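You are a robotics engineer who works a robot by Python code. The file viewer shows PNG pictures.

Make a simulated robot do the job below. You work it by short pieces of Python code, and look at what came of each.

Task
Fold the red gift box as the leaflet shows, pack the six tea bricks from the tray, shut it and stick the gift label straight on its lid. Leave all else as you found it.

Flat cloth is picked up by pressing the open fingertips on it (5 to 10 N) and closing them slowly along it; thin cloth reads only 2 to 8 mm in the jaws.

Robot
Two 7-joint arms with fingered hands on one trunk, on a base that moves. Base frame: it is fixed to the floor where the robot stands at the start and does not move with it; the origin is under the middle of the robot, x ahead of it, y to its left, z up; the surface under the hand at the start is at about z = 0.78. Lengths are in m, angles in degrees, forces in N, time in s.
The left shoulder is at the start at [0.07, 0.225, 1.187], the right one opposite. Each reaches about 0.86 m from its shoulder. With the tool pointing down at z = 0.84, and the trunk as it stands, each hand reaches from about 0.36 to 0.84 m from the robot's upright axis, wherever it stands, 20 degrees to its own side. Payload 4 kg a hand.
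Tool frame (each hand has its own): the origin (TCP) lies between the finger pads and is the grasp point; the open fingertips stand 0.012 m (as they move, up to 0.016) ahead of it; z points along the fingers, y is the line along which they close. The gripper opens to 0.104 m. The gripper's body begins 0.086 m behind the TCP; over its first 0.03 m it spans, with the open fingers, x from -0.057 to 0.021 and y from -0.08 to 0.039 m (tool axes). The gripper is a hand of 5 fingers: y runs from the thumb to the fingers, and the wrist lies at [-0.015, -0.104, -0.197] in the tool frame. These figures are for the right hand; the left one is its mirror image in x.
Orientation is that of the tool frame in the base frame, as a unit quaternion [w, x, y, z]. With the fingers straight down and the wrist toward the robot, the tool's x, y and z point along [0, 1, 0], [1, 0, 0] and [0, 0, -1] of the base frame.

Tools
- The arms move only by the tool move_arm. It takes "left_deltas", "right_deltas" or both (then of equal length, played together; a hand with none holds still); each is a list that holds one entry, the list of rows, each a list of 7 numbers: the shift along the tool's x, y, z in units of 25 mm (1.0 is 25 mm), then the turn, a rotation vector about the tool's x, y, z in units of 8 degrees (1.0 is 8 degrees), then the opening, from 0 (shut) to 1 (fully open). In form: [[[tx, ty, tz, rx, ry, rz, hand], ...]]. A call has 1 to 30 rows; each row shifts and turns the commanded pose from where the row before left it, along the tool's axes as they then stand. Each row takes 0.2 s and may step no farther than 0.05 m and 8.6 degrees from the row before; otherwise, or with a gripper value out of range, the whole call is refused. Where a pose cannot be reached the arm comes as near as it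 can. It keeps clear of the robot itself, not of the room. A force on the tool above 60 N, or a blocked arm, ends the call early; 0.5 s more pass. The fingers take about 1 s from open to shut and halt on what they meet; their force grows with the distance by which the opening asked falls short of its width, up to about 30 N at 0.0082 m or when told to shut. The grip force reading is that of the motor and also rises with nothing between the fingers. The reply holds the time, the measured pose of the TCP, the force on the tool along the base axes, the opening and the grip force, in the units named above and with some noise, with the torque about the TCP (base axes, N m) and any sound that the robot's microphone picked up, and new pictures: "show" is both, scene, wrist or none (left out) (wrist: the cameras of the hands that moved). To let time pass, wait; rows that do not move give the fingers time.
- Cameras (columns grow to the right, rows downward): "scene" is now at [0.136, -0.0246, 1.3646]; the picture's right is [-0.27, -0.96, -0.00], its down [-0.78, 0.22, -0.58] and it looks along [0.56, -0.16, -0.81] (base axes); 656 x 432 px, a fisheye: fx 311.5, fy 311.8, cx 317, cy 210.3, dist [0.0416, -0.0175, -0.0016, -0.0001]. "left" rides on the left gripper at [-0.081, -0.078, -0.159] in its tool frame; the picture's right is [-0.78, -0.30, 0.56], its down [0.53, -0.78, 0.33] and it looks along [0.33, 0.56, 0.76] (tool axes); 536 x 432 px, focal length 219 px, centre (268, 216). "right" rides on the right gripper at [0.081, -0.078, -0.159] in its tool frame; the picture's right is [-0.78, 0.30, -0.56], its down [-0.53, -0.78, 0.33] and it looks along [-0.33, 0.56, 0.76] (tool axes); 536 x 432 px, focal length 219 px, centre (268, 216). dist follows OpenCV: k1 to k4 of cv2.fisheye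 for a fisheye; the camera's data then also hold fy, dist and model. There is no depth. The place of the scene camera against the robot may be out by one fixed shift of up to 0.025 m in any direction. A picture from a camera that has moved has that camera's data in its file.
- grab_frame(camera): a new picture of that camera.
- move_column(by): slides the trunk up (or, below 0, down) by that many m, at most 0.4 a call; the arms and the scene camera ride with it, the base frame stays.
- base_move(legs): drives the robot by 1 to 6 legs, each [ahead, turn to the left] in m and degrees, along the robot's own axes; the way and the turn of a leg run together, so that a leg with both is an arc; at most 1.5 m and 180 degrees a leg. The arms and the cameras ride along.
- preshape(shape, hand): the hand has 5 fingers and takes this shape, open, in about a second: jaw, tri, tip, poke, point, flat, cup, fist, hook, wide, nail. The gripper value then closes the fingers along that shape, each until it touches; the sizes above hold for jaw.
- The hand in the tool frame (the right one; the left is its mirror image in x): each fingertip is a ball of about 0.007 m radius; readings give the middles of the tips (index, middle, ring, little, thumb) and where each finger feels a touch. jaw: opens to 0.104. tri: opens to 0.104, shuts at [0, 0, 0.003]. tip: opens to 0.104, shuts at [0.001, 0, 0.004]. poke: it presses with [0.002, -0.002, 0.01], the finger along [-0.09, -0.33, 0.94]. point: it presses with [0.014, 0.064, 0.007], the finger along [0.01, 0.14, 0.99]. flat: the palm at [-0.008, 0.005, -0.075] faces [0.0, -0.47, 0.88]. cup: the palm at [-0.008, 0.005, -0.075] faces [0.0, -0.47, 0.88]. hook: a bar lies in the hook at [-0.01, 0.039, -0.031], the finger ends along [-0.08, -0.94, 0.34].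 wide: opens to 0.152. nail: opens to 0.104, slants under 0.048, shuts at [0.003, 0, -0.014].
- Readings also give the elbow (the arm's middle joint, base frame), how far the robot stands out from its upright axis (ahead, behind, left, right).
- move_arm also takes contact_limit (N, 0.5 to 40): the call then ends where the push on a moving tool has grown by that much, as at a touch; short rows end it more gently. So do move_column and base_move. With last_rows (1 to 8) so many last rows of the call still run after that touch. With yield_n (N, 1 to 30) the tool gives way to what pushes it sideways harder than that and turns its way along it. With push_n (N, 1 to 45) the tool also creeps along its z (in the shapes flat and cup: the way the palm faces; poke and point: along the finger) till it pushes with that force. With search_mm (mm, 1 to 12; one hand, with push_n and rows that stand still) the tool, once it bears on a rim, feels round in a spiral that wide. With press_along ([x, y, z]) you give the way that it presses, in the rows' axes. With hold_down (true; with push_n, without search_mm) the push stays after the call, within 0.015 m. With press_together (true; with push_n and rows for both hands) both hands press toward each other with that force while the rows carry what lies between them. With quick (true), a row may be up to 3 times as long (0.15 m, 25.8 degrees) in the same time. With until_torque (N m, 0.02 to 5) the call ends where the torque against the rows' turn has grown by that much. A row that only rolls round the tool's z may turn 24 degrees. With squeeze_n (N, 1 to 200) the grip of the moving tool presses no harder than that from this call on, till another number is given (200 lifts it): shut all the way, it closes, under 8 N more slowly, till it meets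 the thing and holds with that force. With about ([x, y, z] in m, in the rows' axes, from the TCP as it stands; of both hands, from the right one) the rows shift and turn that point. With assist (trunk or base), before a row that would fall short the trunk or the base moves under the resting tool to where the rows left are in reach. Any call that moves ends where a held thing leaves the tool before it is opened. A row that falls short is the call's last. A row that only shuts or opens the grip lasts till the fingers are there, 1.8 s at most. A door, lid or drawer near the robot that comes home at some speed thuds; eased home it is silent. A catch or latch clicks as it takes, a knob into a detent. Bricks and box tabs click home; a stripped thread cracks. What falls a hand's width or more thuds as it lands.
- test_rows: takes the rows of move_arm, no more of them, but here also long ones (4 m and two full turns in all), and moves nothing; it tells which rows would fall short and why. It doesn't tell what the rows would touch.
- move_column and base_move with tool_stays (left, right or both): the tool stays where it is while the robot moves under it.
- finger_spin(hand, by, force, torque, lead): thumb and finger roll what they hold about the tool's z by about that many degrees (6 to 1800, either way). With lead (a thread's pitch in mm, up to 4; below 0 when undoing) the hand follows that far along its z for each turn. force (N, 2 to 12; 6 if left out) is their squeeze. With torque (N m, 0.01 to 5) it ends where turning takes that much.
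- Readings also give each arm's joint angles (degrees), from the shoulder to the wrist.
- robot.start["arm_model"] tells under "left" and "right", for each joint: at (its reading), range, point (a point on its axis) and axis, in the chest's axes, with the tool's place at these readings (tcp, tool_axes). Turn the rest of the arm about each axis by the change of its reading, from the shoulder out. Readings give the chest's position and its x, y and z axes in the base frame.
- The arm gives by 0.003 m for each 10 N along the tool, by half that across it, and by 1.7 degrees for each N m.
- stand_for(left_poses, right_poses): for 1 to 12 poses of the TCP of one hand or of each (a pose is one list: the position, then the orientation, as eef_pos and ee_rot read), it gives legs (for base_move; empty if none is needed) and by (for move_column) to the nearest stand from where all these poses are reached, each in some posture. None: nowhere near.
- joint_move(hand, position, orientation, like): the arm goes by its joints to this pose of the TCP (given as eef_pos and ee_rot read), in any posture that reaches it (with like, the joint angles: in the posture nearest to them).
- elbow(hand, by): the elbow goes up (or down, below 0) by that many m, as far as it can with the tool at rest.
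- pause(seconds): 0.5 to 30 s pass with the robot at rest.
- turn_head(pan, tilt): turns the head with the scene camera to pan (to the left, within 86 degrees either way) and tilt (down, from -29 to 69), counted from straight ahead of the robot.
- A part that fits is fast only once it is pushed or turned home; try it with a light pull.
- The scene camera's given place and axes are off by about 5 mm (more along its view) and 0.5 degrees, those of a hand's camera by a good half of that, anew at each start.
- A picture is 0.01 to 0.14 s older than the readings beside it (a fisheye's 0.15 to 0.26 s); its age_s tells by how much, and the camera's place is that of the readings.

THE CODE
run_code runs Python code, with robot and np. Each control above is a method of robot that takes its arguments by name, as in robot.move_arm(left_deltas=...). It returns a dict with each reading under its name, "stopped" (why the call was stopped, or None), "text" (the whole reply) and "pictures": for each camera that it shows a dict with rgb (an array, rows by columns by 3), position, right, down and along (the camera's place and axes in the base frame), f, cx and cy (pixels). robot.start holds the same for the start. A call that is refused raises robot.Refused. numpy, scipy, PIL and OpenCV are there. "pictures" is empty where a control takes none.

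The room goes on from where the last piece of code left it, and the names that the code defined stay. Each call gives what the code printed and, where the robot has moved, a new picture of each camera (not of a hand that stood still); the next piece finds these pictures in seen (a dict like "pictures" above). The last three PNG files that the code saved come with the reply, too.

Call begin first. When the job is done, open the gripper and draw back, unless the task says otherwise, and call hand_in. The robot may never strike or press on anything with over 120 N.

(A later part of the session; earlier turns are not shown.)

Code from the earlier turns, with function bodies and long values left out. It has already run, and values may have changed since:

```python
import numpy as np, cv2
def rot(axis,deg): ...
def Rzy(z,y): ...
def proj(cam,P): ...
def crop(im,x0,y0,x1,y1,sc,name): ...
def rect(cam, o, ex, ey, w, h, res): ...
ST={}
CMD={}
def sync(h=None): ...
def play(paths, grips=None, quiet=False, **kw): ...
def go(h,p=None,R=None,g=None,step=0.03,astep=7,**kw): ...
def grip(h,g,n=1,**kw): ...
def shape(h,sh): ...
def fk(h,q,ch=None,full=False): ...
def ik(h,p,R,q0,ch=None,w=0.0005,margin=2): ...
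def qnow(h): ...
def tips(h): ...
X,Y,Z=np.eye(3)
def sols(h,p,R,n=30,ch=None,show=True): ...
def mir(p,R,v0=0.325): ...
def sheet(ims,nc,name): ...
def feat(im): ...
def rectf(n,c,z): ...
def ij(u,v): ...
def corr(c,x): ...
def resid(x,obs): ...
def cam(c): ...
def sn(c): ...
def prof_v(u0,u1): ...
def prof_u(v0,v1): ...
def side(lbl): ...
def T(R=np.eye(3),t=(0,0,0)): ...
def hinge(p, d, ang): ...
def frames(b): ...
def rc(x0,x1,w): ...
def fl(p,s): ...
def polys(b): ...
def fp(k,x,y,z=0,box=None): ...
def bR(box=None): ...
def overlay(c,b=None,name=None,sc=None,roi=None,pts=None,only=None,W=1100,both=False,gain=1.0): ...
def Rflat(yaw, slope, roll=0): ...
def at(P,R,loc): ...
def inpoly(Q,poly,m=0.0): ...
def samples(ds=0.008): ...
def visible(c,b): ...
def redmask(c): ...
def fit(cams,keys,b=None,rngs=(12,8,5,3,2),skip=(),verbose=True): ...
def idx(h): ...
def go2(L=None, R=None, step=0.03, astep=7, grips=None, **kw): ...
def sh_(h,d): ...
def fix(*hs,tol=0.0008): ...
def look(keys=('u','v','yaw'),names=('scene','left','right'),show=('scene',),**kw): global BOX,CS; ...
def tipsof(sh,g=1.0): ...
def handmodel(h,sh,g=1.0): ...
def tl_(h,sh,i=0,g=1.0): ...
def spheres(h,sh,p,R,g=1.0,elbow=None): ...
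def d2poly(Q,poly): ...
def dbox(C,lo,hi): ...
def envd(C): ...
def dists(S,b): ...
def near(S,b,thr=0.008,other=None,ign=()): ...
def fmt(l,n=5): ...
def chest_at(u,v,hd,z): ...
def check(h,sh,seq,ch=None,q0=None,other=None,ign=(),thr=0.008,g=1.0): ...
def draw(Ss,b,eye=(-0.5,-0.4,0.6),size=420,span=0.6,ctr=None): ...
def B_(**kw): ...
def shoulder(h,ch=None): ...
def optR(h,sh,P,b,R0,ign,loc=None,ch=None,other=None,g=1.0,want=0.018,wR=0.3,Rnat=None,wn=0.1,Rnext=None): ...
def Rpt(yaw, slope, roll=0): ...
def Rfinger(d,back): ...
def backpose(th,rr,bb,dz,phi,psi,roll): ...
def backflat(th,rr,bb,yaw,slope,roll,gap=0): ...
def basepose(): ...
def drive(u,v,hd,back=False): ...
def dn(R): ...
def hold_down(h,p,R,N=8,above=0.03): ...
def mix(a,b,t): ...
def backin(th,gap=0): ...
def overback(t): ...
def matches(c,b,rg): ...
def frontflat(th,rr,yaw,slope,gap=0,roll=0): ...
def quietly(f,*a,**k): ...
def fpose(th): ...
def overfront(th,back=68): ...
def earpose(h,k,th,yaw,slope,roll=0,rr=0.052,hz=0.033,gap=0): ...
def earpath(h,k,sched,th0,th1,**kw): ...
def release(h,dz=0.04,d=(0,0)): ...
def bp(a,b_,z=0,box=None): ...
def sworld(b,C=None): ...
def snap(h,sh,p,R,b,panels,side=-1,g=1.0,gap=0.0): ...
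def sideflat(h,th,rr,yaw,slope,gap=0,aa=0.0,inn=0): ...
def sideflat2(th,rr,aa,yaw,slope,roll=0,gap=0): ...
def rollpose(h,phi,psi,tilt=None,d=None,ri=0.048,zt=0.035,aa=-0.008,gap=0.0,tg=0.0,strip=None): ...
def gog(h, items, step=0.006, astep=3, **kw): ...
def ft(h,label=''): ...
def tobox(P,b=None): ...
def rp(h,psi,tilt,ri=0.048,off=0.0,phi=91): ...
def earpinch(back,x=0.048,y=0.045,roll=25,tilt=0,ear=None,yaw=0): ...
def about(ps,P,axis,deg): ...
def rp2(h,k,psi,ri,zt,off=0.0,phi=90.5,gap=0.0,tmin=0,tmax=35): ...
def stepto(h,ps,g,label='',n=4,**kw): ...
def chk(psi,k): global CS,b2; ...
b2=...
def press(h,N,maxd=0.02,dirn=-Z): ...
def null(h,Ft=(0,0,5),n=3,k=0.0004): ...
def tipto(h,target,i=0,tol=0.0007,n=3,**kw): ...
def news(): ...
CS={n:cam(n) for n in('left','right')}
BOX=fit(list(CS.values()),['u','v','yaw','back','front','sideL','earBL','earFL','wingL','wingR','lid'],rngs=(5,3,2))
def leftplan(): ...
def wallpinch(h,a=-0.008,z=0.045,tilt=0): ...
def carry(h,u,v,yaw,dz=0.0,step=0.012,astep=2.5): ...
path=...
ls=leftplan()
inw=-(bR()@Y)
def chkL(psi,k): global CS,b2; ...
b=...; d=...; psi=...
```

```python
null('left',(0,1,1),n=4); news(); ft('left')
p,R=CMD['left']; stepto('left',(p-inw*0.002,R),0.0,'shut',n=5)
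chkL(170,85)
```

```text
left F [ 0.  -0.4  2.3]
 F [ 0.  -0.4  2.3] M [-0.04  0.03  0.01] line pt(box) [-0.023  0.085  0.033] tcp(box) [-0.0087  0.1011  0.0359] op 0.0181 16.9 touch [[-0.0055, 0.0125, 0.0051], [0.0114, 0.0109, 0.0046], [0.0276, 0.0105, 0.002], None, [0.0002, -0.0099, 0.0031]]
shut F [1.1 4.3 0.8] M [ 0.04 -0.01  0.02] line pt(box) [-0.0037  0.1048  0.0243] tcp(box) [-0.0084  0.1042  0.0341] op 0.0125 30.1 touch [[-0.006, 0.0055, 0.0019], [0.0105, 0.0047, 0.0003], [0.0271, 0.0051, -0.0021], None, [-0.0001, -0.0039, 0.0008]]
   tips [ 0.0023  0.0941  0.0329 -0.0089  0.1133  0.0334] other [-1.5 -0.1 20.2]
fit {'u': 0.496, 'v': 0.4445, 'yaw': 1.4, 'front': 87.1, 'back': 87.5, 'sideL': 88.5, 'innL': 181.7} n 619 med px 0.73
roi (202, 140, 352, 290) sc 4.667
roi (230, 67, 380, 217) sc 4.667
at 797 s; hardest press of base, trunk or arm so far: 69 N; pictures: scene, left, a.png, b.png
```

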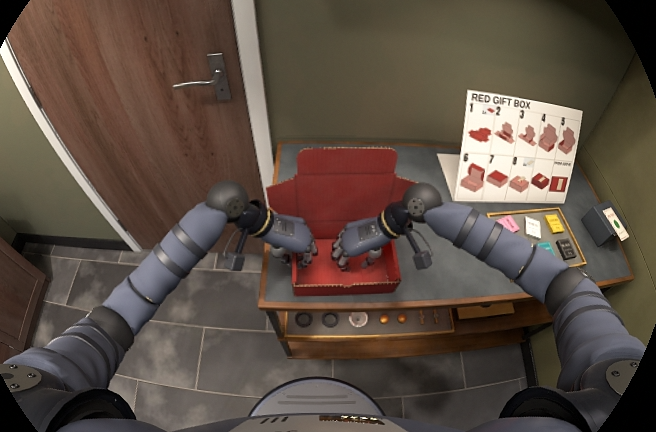

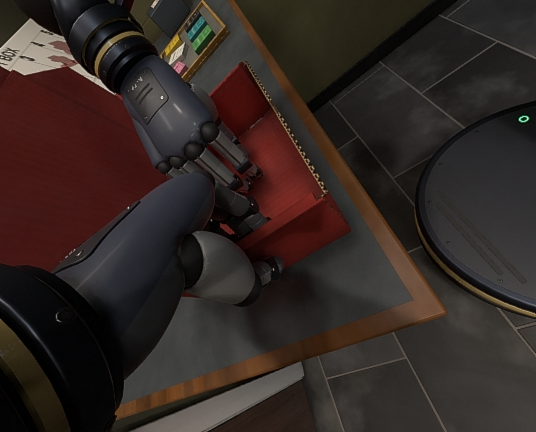

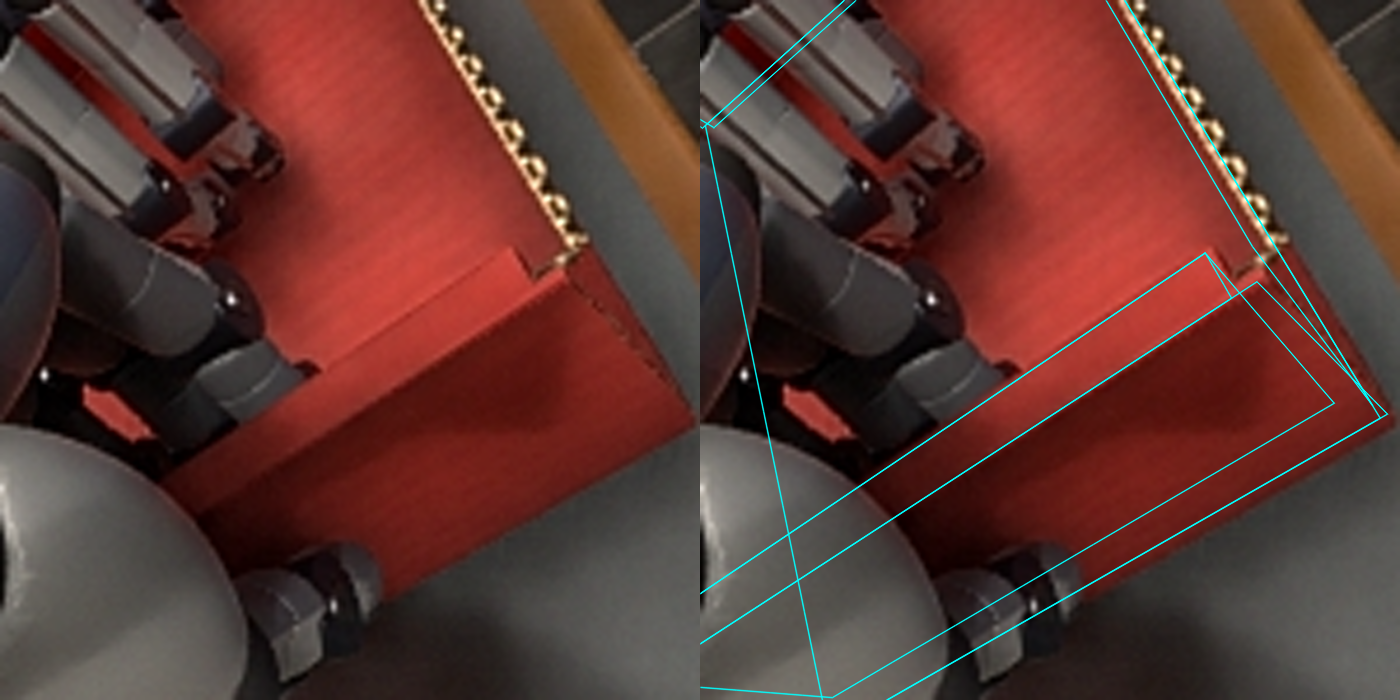

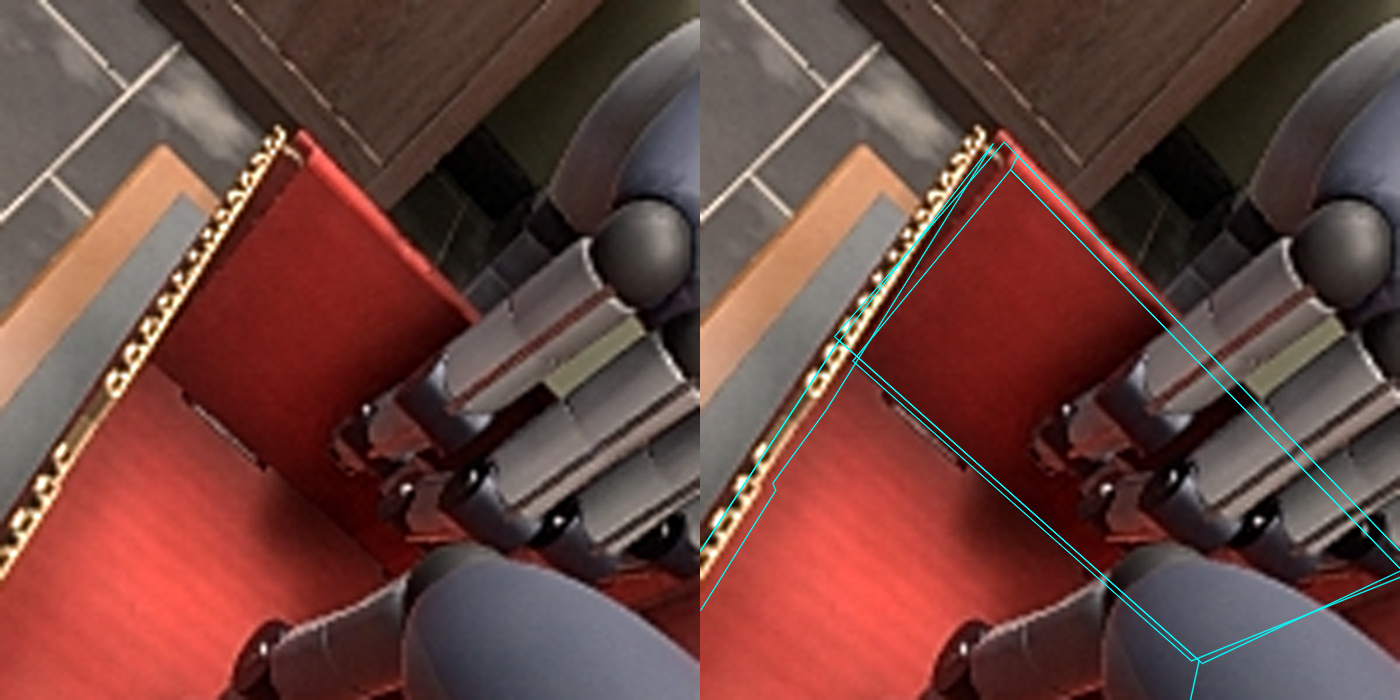

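```python
p,R=CMD['left']
for dz,t in ((0.003,0),(0.006,0),(0.008,-3),(0.009,-6)):
    ps=about((p-[0,0,dz],R),p-[0,0,dz],bR()@X,-t); stepto('left',ps,0.0,'dz %.3f t %d'%(dz,t),n=3)
    if 'click' in ST['text'] or ST['left_force'][2]>22: break
chkL(180,85)
```

```text
dz 0.003 t 0 F [0.7 4.2 4.6] M [ 0.02 -0.06 -0.06] line pt(box) [-0.0076  0.1069  0.0316] tcp(box) [-0.008   0.1041  0.0342] op 0.0104 30.1 touch [[-0.0079, 0.0047, 0.0028], [0.0096, 0.0051, 0.0011], [0.0268, 0.0052, -0.001], None, [-0.0006, -0.0037, 0.0009]]
   tips [ 0.0026  0.0948  0.0323 -0.0086  0.1132  0.0335] other [-0.6  0.5 18.9]
dz 0.006 t 0 F [-0.7  7.4 12.5] M [-0.   -0.03 -0.06] line pt(box) [-0.0083  0.1046  0.0341] tcp(box) [-0.008   0.1049  0.0339] op 0.0103 30.6 touch [[-0.0076, 0.0052, 0.0016], [0.0092, 0.0052, 0.0012], [0.0271, 0.0049, -0.0005], None, [0.0002, -0.0045, 0.0007]]
   tips [ 0.0024  0.0954  0.0333 -0.0086  0.114   0.0332] other [-0.2 -0.4 19. ]
dz 0.008 t -3 F [-0.5  6.2 14.2] M [-0.03 -0.02 -0.04] line pt(box) [-0.0081  0.1031  0.0343] tcp(box) [-0.0081  0.1047  0.0336] op 0.0103 30.2 touch [[-0.0073, 0.0051, 0.0032], [0.0098, 0.0039, 0.0012], [0.0269, 0.0051, -0.001], None, [-0.0003, -0.0054, 0.0008]]
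   tips [ 0.0023  0.0952  0.0325 -0.0083  0.1137  0.0317] other [ 0.5 -0.1 19.4]
dz 0.009 t -6 F [-0.6  5.  14.9] M [ 0.02  0.01 -0.05] line pt(box) [-0.0093  0.1048  0.0321] tcp(box) [-0.008   0.1037  0.0325] op 0.0105 29.6 touch [[-0.0077, 0.0047, 0.0022], [0.0098, 0.0039, 0.0012], [0.0266, 0.0043, -0.0008], None, [-0.0015, -0.005, 0.0005]]
   tips [ 0.0017  0.0947  0.03   -0.0087  0.1138  0.0314] other [-0.4 -0.  18.6]
>> heard: click, click
fit {'u': 0.4963, 'v': 0.4436, 'yaw': 1.4, 'front': 87.5, 'back': 87.5, 'sideL': 87.6, 'innL': 184.3} n 642 med px 0.72
roi (202, 143, 352, 293) sc 4.667
roi (228, 67, 378, 217) sc 4.667
at 799 s; hardest press of base, trunk or arm so far: 69 N; pictures: scene, left, a.png, b.png
```

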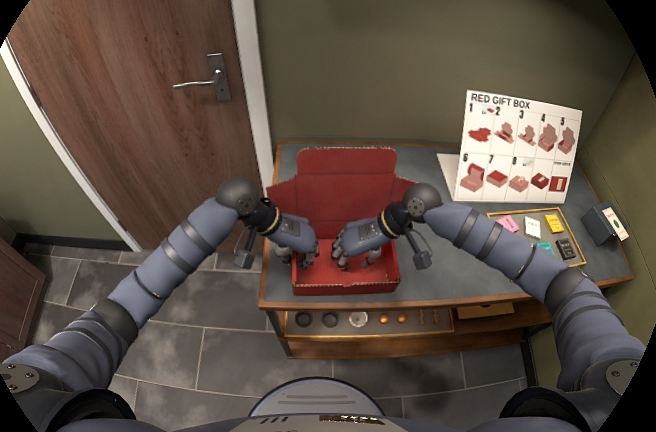

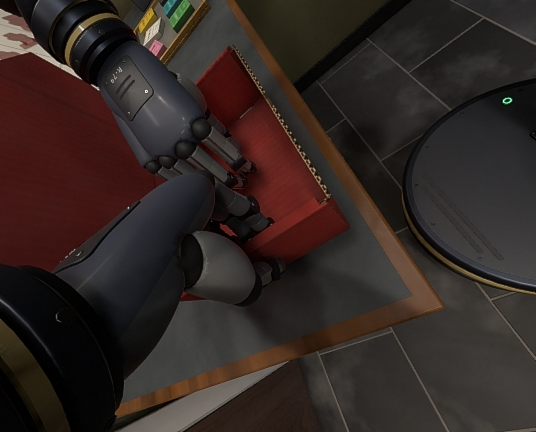

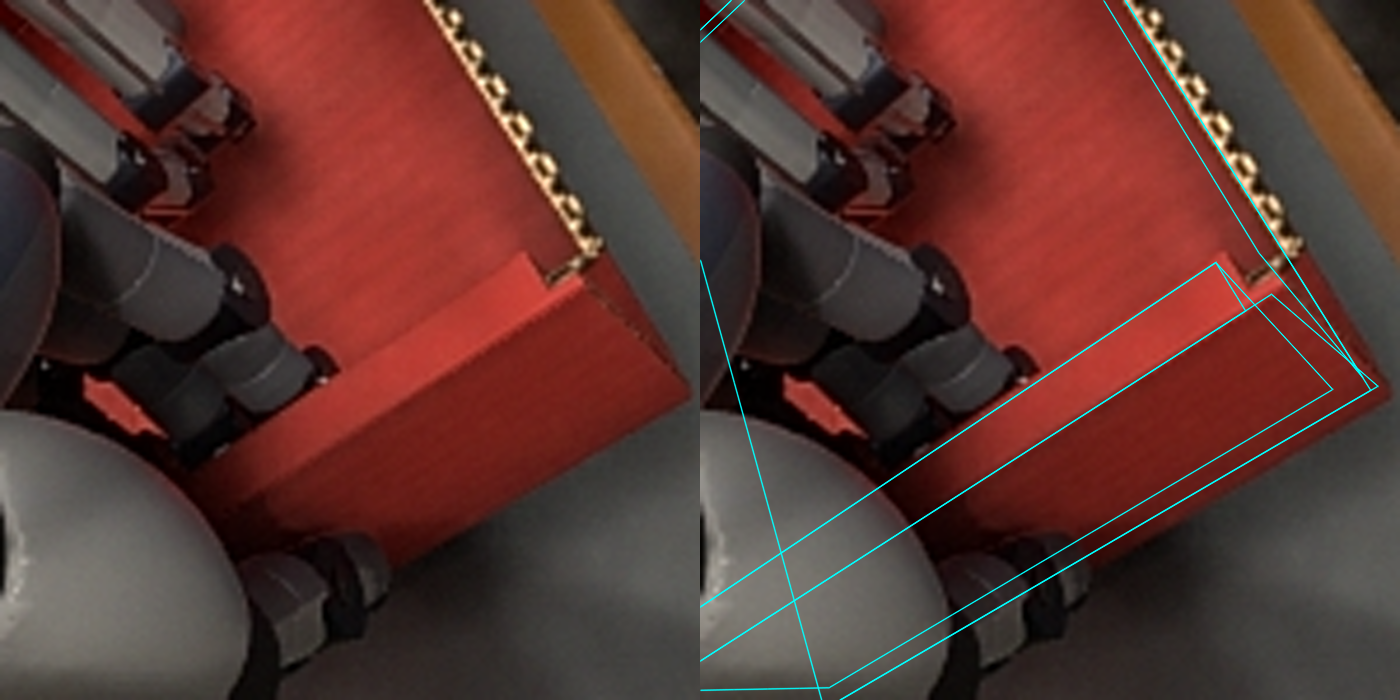

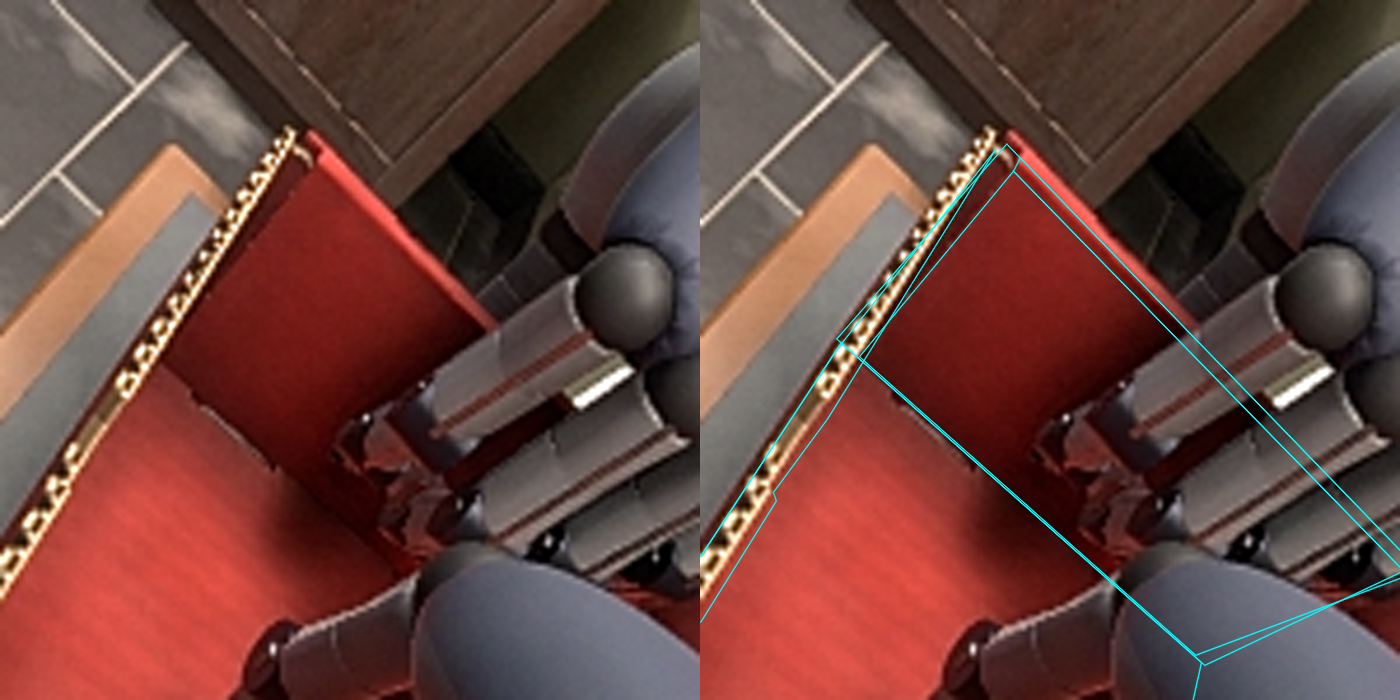

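```python
null('left',(0,0,3),n=3)
grip('left',0.3,n=2); news()
p,R=CMD['left']; go('left',p+[0,0,0.07],step=0.012,quiet=True); news()
p,R=CMD['right']; go('right',p+[0,0,0.03],step=0.008,quiet=True); news(); go('right',p+[0,0,0.10],step=0.02,quiet=True); sync()
go2((CMD['left'][0]+[-0.01,0.02,0.03],CMD['left'][1]),(CMD['right'][0]+[-0.01,-0.09,0.03],CMD['right'][1]))
BOX.update(innL=181,stripL=88,sideL=89,innR=181,stripR=88,sideR=89,earBL=90,earBR=90,earFL=90,earFR=90)
look(keys=('u','v','yaw','back','front','lid'),show=('scene',),rngs=(5,3,2))
sheet([np.clip(cv2.resize(CS[n]['rgb'],None,fx=1.5,fy=1.5,interpolation=cv2.INTER_CUBIC)*1.3,0,255).astype(np.uint8) for n in('left','right')],2,'b.png')
```

```text
left F [ 1.5 -0.4  3.2]
t=804.1 | L p=[0.4866 0.5492 0.8138] F=[-0.1 -0.5  0.9] op=0.0314 err=[-0.   0.  -0.8] 0.4deg
   > right_touch: [[0.0103, 0.019, 0.0114], [-0.0068, 0.019, 0.0112], -, -, [0.0043, -0.0232, 0.0103]]
   > heard: click, click
>> heard: click, click
t=810.4 | L p=[0.477  0.5705 0.9131] F=[ 0.2 -1.   0.2] op=0.0314 err=[0.1 2.4 2.3] 0.0deg | R p=[0.4754 0.3223 0.9126] F=[ 0.6 -0.6 -0.9] op=0.0324 err=[ 0.2 -0.8 -1.4] 0.3deg
fit {'u': 0.4969, 'v': 0.4457, 'yaw': 1.3, 'back': 88.8, 'front': 87.0, 'lid': -4.3} n 1020 med px 0.57
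roi (244, 127, 441, 316) sc 5.584
at 810 s; hardest press of base, trunk or arm so far: 69 N; pictures: scene, right, left, a.png, b.png
```

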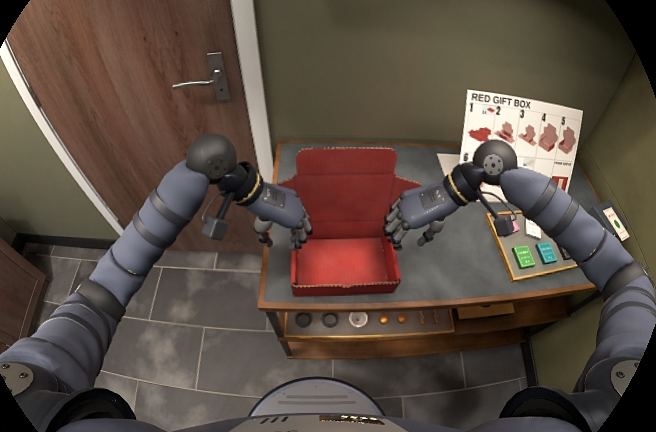

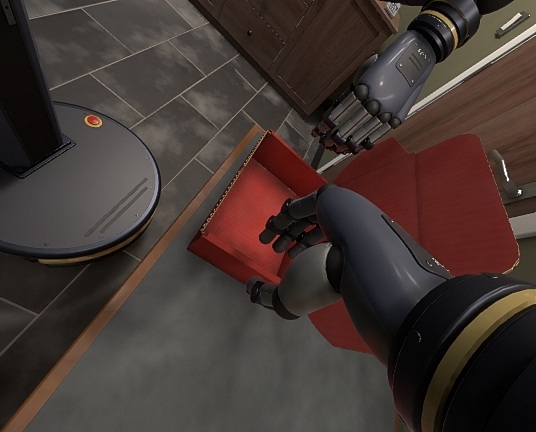

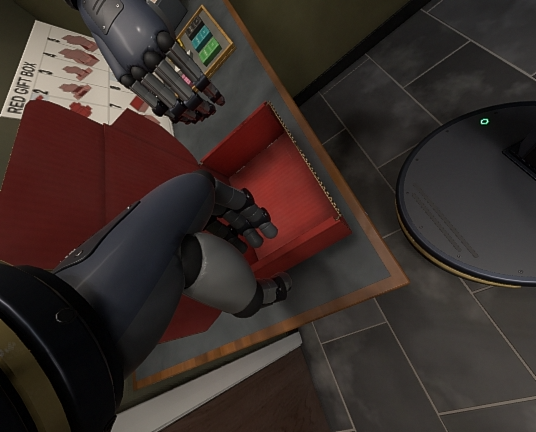

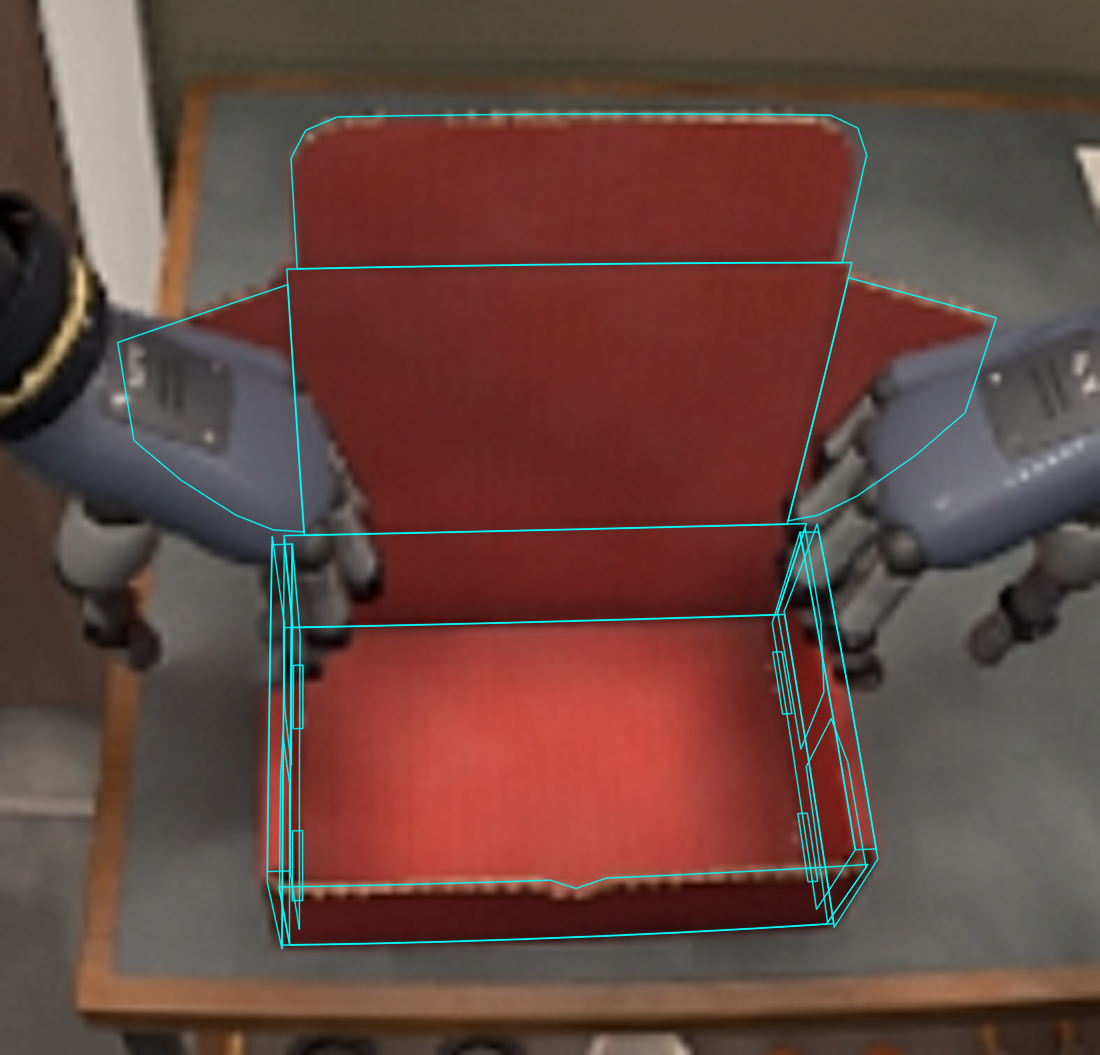

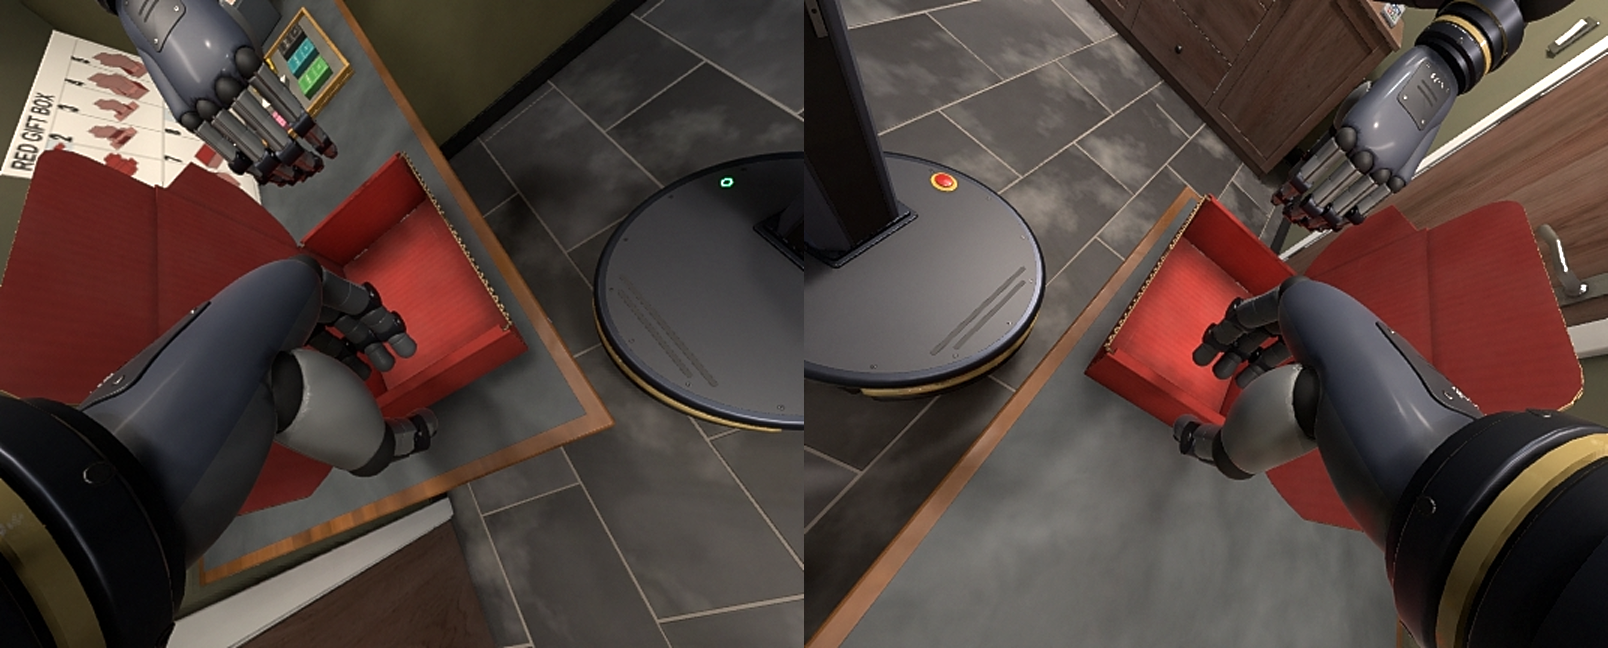

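```python
ims=[]
for n,sg in (('left',-1),('right',1)):
    acc=np.mean([cam(n)['rgb'].astype(np.float32) for _ in range(3)],0); c=dict(CS[n]); c['rgb']=np.clip(acc*1.9,0,255).astype(np.uint8)
    ims.append(rect(c,bp(-sg*0.08,sg*0.0995,0.08),bR()@X*sg,-Z,0.16,0.1,0.0002))
sheet(ims,1,'a.png')
c=dict(CS['scene']); c['rgb']=np.clip(np.mean([cam('scene')['rgb'].astype(np.float32) for _ in range(3)],0)*1.3,0,255).astype(np.uint8); crop(c,280,225,410,305,8,'b.png')
```

```text
at 810 s; hardest press of base, trunk or arm so far: 69 N; pictures: a.png, b.png
```

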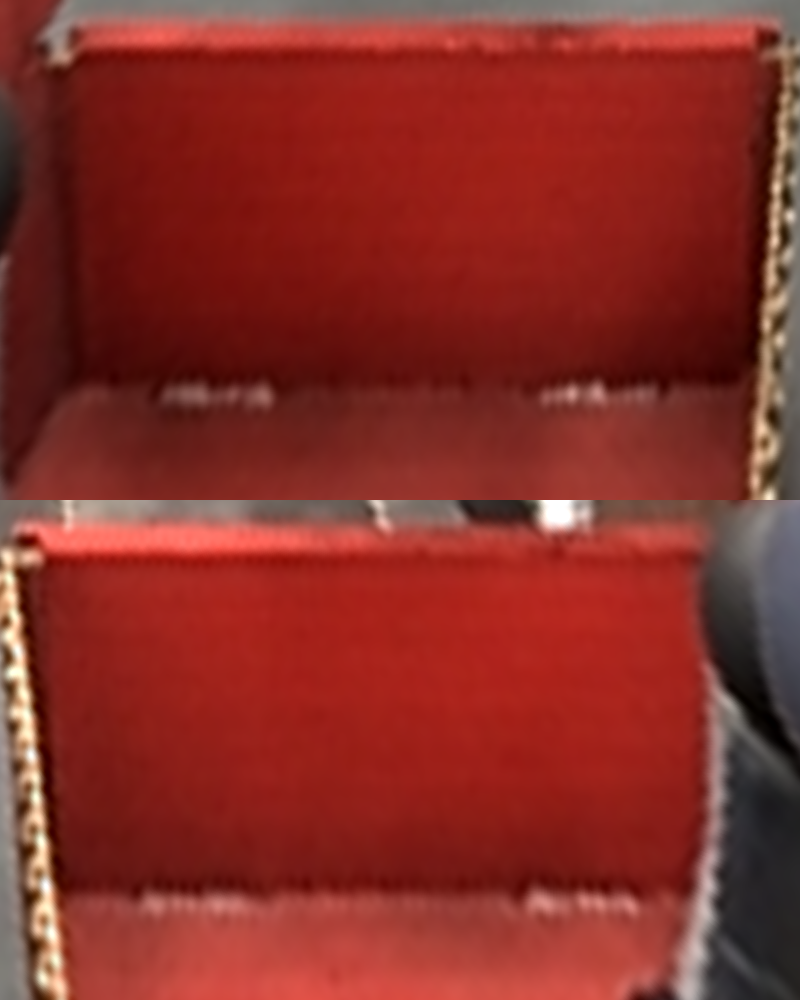

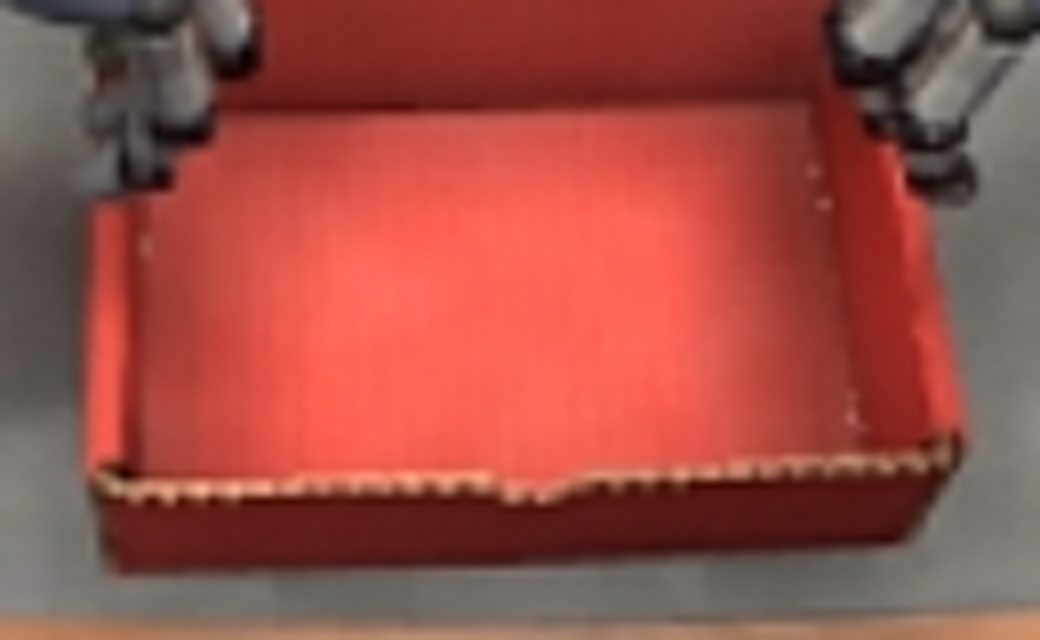

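```python
T_={}
for h,sg in (('left',1),('right',-1)):
    R=bR()@rot(X,-sg*5)@Rzy(-Z,-sg*Y); loc=np.array(ST[h+'_fingertips'])[[0,1]].mean(0)
    T_[h]=at(bp(-0.008,sg*0.1025,0.088),R,loc)
go2(T_['left'],T_['right'],step=0.015); fix('left','right')
for h in T_: print(tobox(tips(h))[[0,1,4]].ravel())
for dz in (0.007,0.010,0.012,0.014,0.016,0.018,0.020,0.022,0.024):
    P={h:[(T_[h][0]-[0,0,dz],T_[h][1])]*3 if ST[h+'_force'][2]<19 else [CMD[h]]*3 for h in T_}
    play(P,quiet=True); print(dz,[ (np.round(ST[h+'_force'],1),tobox(tips(h))[0]) for h in T_]); news()
    if all(ST[h+'_force'][2]>=19 for h in T_) or any(tobox(tips(h))[0][2]<0.071 for h in T_): break
go2(T_['left'],T_['right'],step=0.005); news()
go2((T_['left'][0]+[-0.01,0.02,0.04],T_['left'][1]),(T_['right'][0]+[-0.01,-0.02,0.04],T_['right'][1]))
look(keys=('u','v','yaw','back','front','lid'),show=(),rngs=(5,3,2))
ims=[]
for n,sg in (('left',-1),('right',1)):
    c=dict(CS[n]); c['rgb']=np.clip(c['rgb']*1.9,0,255).astype(np.uint8)
    ims.append(rect(c,bp(-sg*0.08,sg*0.0995,0.08),bR()@X*sg,-Z,0.16,0.1,0.0002))
sheet(ims,1,'a.png')
```

```text
t=811.5 | L p=[0.4837 0.5728 0.874 ] F=[-0.   0.1 -0.7] op=0.0314 err=[0.  1.8 1. ] 0.5deg | R p=[0.4905 0.32   0.87  ] F=[-0.8 -0.2  0.1] op=0.0324 err=[ 1.4  0.2 -2.3] 0.1deg
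t=812.2 | L p=[0.483  0.5699 0.874 ] F=[-0.1  0.2 -0.3] op=0.0314 err=[-0.7 -1.1  1. ] 0.5deg | R p=[0.4879 0.3191 0.8734] F=[-1.5 -0.1  0.6] op=0.0324 err=[-1.2 -0.7  1.1] 0.2deg
[-0.0176  0.1023  0.0911 -0.0002  0.1005  0.09   -0.0108  0.1481  0.0877]
[-0.0178 -0.1033  0.0904 -0.0006 -0.103   0.0907 -0.0119 -0.1493  0.0878]
0.007 [(array([-0.4,  0.1, -0.7]), array([-0.0187,  0.1027,  0.084 ])), (array([0.8, 0. , 0.5]), array([-0.0157, -0.1037,  0.0832]))]
0.01 [(array([-0.2, -0.4, -0.5]), array([-0.0188,  0.1016,  0.0808])), (array([ 0.2, -0.6,  0.3]), array([-0.0153, -0.1034,  0.0807]))]
0.012 [(array([-0.1, -0.3,  1.4]), array([-0.0177,  0.1026,  0.0787])), (array([ 0.4, -0.3,  1.1]), array([-0.017 , -0.1027,  0.0782]))]
0.014 [(array([-1.4, -0.1,  2.8]), array([-0.0188,  0.1018,  0.0776])), (array([0.6, 0.4, 4.7]), array([-0.0177, -0.1028,  0.0786]))]
0.016 [(array([-1.1, -0.2,  6.8]), array([-0.0184,  0.1015,  0.0778])), (array([0.1, 0. , 7.6]), array([-0.0176, -0.1028,  0.0787]))]
0.018 [(array([0.8, 0.2, 9.2]), array([-0.0184,  0.1021,  0.0779])), (array([-0.9, -0.3, 10.4]), array([-0.0176, -0.1026,  0.0785]))]
>> heard: click, click
0.02 [(array([-0.7,  0.1, 11.1]), array([-0.019 ,  0.1015,  0.0776])), (array([ 0.6, -0.2, 13.9]), array([-0.0171, -0.1018,  0.0787]))]
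0.022 [(array([-0.1, -0.8, 14.1]), array([-0.0184,  0.1012,  0.0786])), (array([-0.3, -0.8, 16.7]), array([-0.0167, -0.1015,  0.0785]))]
0.024 [(array([ 1.7,  0.9, 17.8]), array([-0.0183,  0.1008,  0.0787])), (array([ 0.2,  0.1, 20.6]), array([-0.0169, -0.1021,  0.0793]))]
t=822.1 | L p=[0.4832 0.5703 0.8731] F=[-0.5  1.  -0.2] op=0.0323 err=[-0.5 -0.7  0.1] 0.5deg | R p=[0.4883 0.3191 0.874 ] F=[-0.5  0.3  0.4] op=0.0329 err=[-0.9 -0.7  1.7] 0.2deg
t=823.5 | L p=[0.4745 0.59   0.9151] F=[-0.3 -0.6  0.4] op=0.0323 err=[ 0.8 -1.   2.1] 0.5deg | R p=[0.4781 0.3006 0.9149] F=[-0.2 -0.1  0.7] op=0.0329 err=[-1.   0.8  2.6] 0.2deg
fit {'u': 0.497, 'v': 0.4452, 'yaw': 1.4, 'back': 88.4, 'front': 87.0, 'lid': -3.6} n 1058 med px 0.51
at 824 s; hardest press of base, trunk or arm so far: 69 N; pictures: scene, right, left, a.png
```

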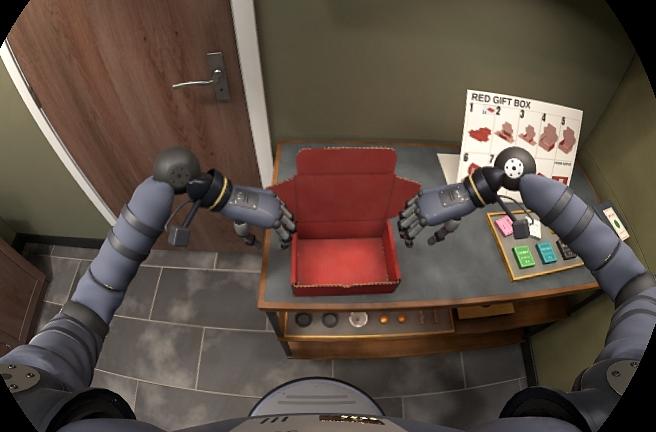

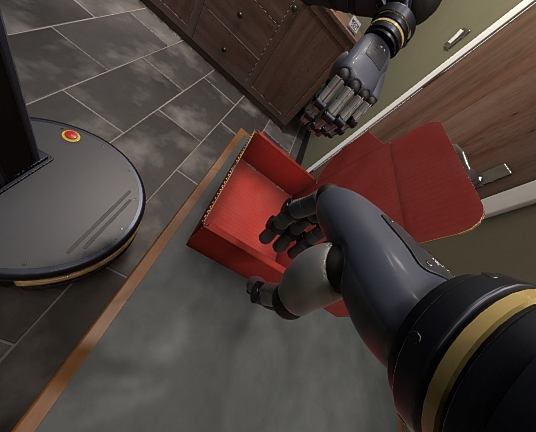

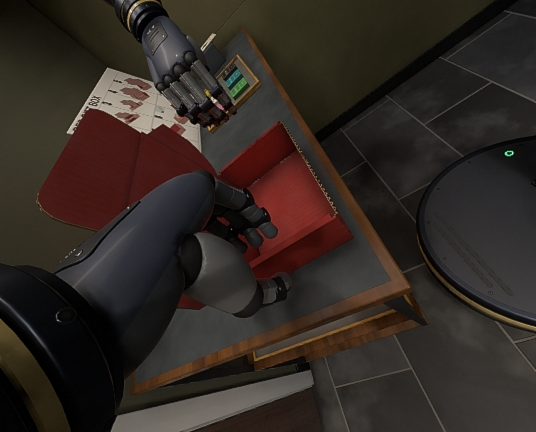

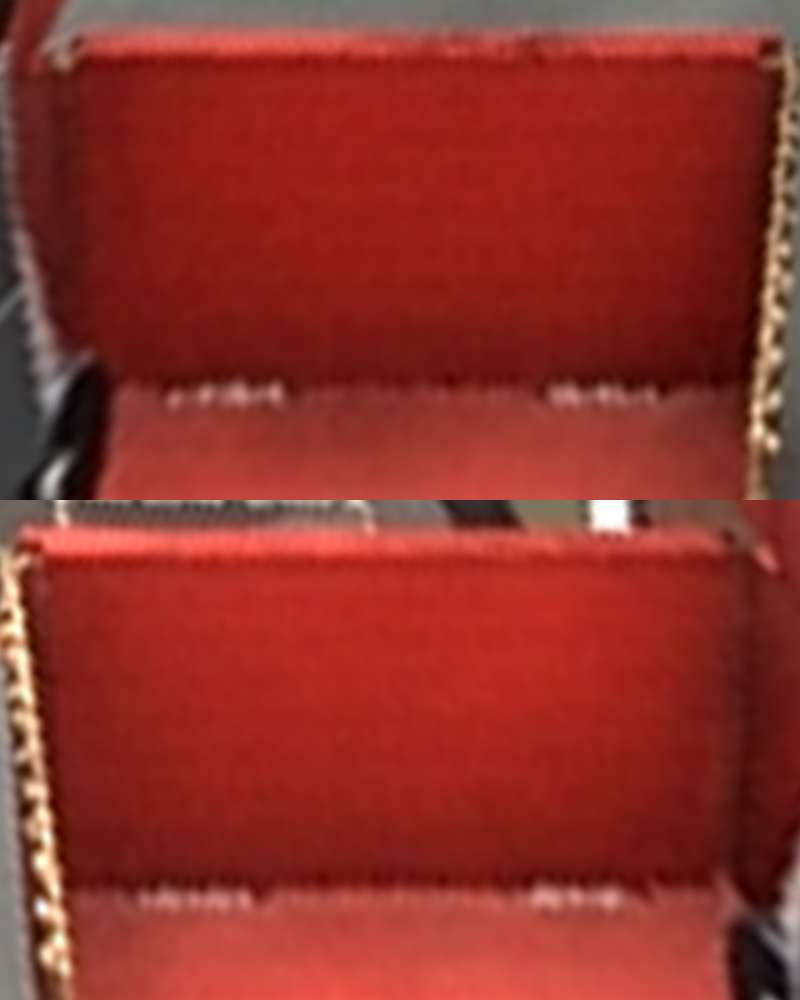

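```python
for h in ('right','left'):
    go(h,*T_[h],step=0.015,quiet=True); fix(h)
    for dz in (0.011,0.015,0.019,0.023,0.027):
        play({h:[(T_[h][0]-[0,0,dz],T_[h][1])]*3},quiet=True); print(h,dz,np.round(ST[h+'_force'],1),tobox(tips(h))[0]); news()
        if ST[h+'_force'][2]>=19: break
    go(h,*T_[h],step=0.005,quiet=True); print('released'); news()
```

```text
right 0.011 [ 0.8  0.5 -0.5] [-0.0161 -0.1034  0.0805]
right 0.015 [-0.3  0.1  5. ] [-0.0152 -0.1014  0.0778]
right 0.019 [ 1.5 -0.  11.4] [-0.0145 -0.1013  0.0776]
right 0.023 [ 0.3 -0.  18.4] [-0.0148 -0.1008  0.0773]
right 0.027 [-2.8 -0.9 24.4] [-0.0163 -0.1002  0.0773]
released
t=832.4 | L p=[0.484  0.5709 0.8739] F=[-1.4 -0.4 -0.6] op=0.0323 err=[ 0.3 -0.1  0.9] 0.4deg
left 0.011 [ 0.3  0.8 -0.5] [-0.018   0.1054  0.0797]
left 0.015 [-0.5  1.   5.5] [-0.0178  0.1048  0.078 ]
left 0.019 [ 0.   0.2 13.5] [-0.0175  0.1031  0.0786]
left 0.023 [-1.5  1.9 20. ] [-0.0175  0.1036  0.0775]
released
at 837 s; hardest press of base, trunk or arm so far: 69 N; pictures: scene, right, left
```

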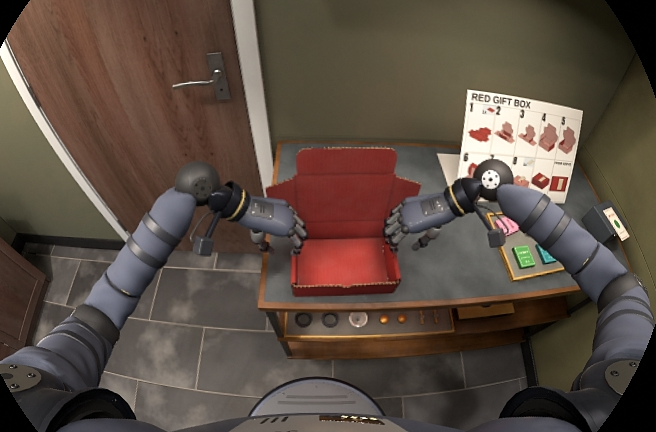

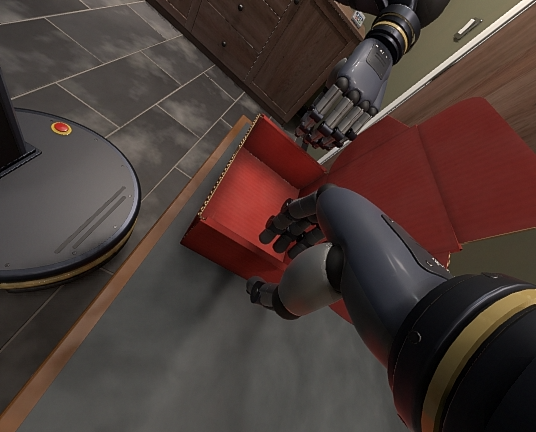

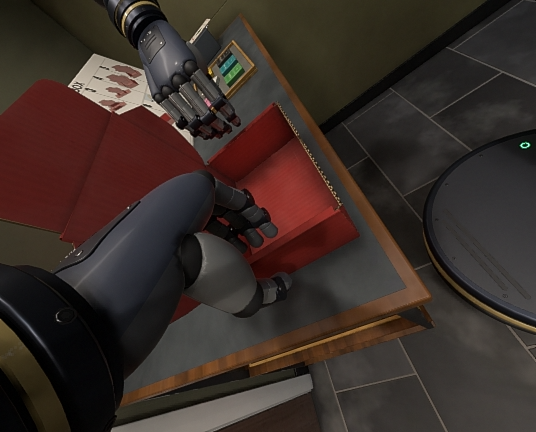

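```python
PL=wallpinch('left',z=0.055,tilt=5); PR=wallpinch('right',z=0.055,tilt=5)
go2([(PL[0]+[0,0,0.036],PL[1])],[(PR[0]+[0,0,0.036],PR[1])],step=0.012); fix('left','right')
go2(PL,PR,step=0.01,quiet=True)
play({'left':[CMD['left']]*2,'right':[CMD['right']]*2},{'left':0.0,'right':0.0},squeeze_n=4); news()
def carry2(u,v,yaw,step=0.015,astep=2.5):
    c0=np.array([BOX['u'],BOX['v'],0]); c1=np.array([u,v,0]); dy=yaw-BOX['yaw']
    n=int(max(1,np.ceil(abs(dy)/astep),np.ceil(np.linalg.norm(c1-c0)/step))); P={'left':[],'right':[]}
    for i in range(1,n+1):
        t=i/n; M=rot(Z,dy*t)
        for h in P: p,R=CMD[h]; P[h].append((c0+(c1-c0)*t+M@(p-c0),M@R))
    r=play(P); BOX.update(u=u,v=v,yaw=yaw); return r
d=np.array([0.52-BOX['u'],0.29-BOX['v'],0])
for h in ('left','right'):
    q,e,a=ik(h,CMD[h][0]+d,CMD[h][1],qnow(h)); print(h,round(e),np.round(q),fk(h,q,None,True)[2][3])
carry2(0.52,0.29,0.0); news()
play({'left':[CMD['left']]*2,'right':[CMD['right']]*2},{'left':0.3,'right':0.3},squeeze_n=200); news()
go2((CMD['left'][0]+[0,0,0.06],CMD['left'][1]),(CMD['right'][0]+[0,0,0.06],CMD['right'][1]),step=0.015); sync()
look(keys=('u','v','yaw','back','lid'),show=('scene',),rngs=(8,5,3,2))
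```

```text
t=837.4 | L p=[0.4859 0.5492 0.8775] F=[-0.2  1.1 -0.2] op=0.0307 err=[-0.6 -0.5  1. ] 0.4deg | R p=[0.4926 0.3415 0.8766] F=[-0.3  0.7 -0.2] op=0.0332 err=[1.1 1.3 0.1] 0.1deg
t=837.9 | L p=[0.4853 0.5505 0.876 ] F=[ 0.5  0.1 -0.2] op=0.0307 err=[-1.2  0.7 -0.5] 0.3deg | R p=[0.4902 0.3398 0.8775] F=[ 0.1 -0.1  0.5] op=0.0332 err=[-1.3 -0.5  1. ] 0.1deg
t=841.8 | L p=[0.4859 0.55   0.8394] F=[ 0.3 -3.9  1. ] op=0.0046 err=[-0.6  0.3 -1.1] 0.3deg | R p=[0.4907 0.34   0.8428] F=[0.1 2.8 0.3] op=0.0062 err=[-0.8 -0.3  2.3] 0.3deg
   > left_touch: [[-0.0057, 0.0026, 0.0032], [0.011, 0.0033, 0.0036], [0.0277, 0.0034, -0.0003], [0.0429, 0.004, -0.0095], [0.0001, -0.0079, 0.0051]]
   > right_touch: [[0.0055, 0.0052, 0.0032], [-0.0108, 0.0044, 0.0034], [-0.0279, 0.0049, -0.0002], [-0.0428, 0.004, -0.0082], [-0.0004, -0.0049, 0.0028]]
left 0 [ 39.   7. -52.  85.  59. -70. -38.] [0.3272 0.7513 0.9698]
right 0 [ 37.  59. -48.  82. -71.  74.  94.] [0.2333 0.0011 1.0831]
t=844.5 | L p=[0.5118 0.3938 0.8395] F=[ 0.1 -2.7 -1.4] op=0.0046 err=[-0.2 -1.  -1. ] 0.1deg | R p=[0.5123 0.186  0.8426] F=[0.2 3.1 2.7] op=0.0065 err=[0.3 0.8 2.1] 0.6deg
   > left_touch: [[-0.0057, 0.003, 0.003], [0.0109, 0.0036, 0.0038], [0.0288, 0.0032, 0.0003], [0.0433, 0.0029, -0.0103], [0.0002, -0.0061, 0.0039]]
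   > right_touch: [[0.0061, 0.0038, 0.0033], [-0.0111, 0.0039, 0.0043], [-0.0276, 0.0047, 0.0002], [-0.043, 0.004, -0.0079], [0.0001, -0.0044, 0.0029]]
t=846.1 | L p=[0.5119 0.3942 0.8394] F=[ 0.3  0.6 -0.4] op=0.0284 err=[-0.1 -0.5 -1.1] 0.3deg | R p=[0.5115 0.1856 0.841 ] F=[-0.7 -0.5  1.4] op=0.0325 err=[-0.5  0.3  0.5] 0.2deg
t=847.5 | L p=[0.5128 0.3962 0.901 ] F=[-1.   0.6 -1.6] op=0.0284 err=[0.8 1.5 0.5] 0.3deg | R p=[0.5101 0.1832 0.9005] F=[0.5 0.1 0.6] op=0.0325 err=[-1.9 -2.   0. ] 0.3deg
fit {'u': 0.518, 'v': 0.2917, 'yaw': 0.5, 'back': 86.8, 'lid': -2.3} n 1041 med px 0.53
roi (322, 119, 504, 305) sc 5.914
at 847 s; hardest press of base, trunk or arm so far: 69 N; pictures: scene, right, left, a.png
```

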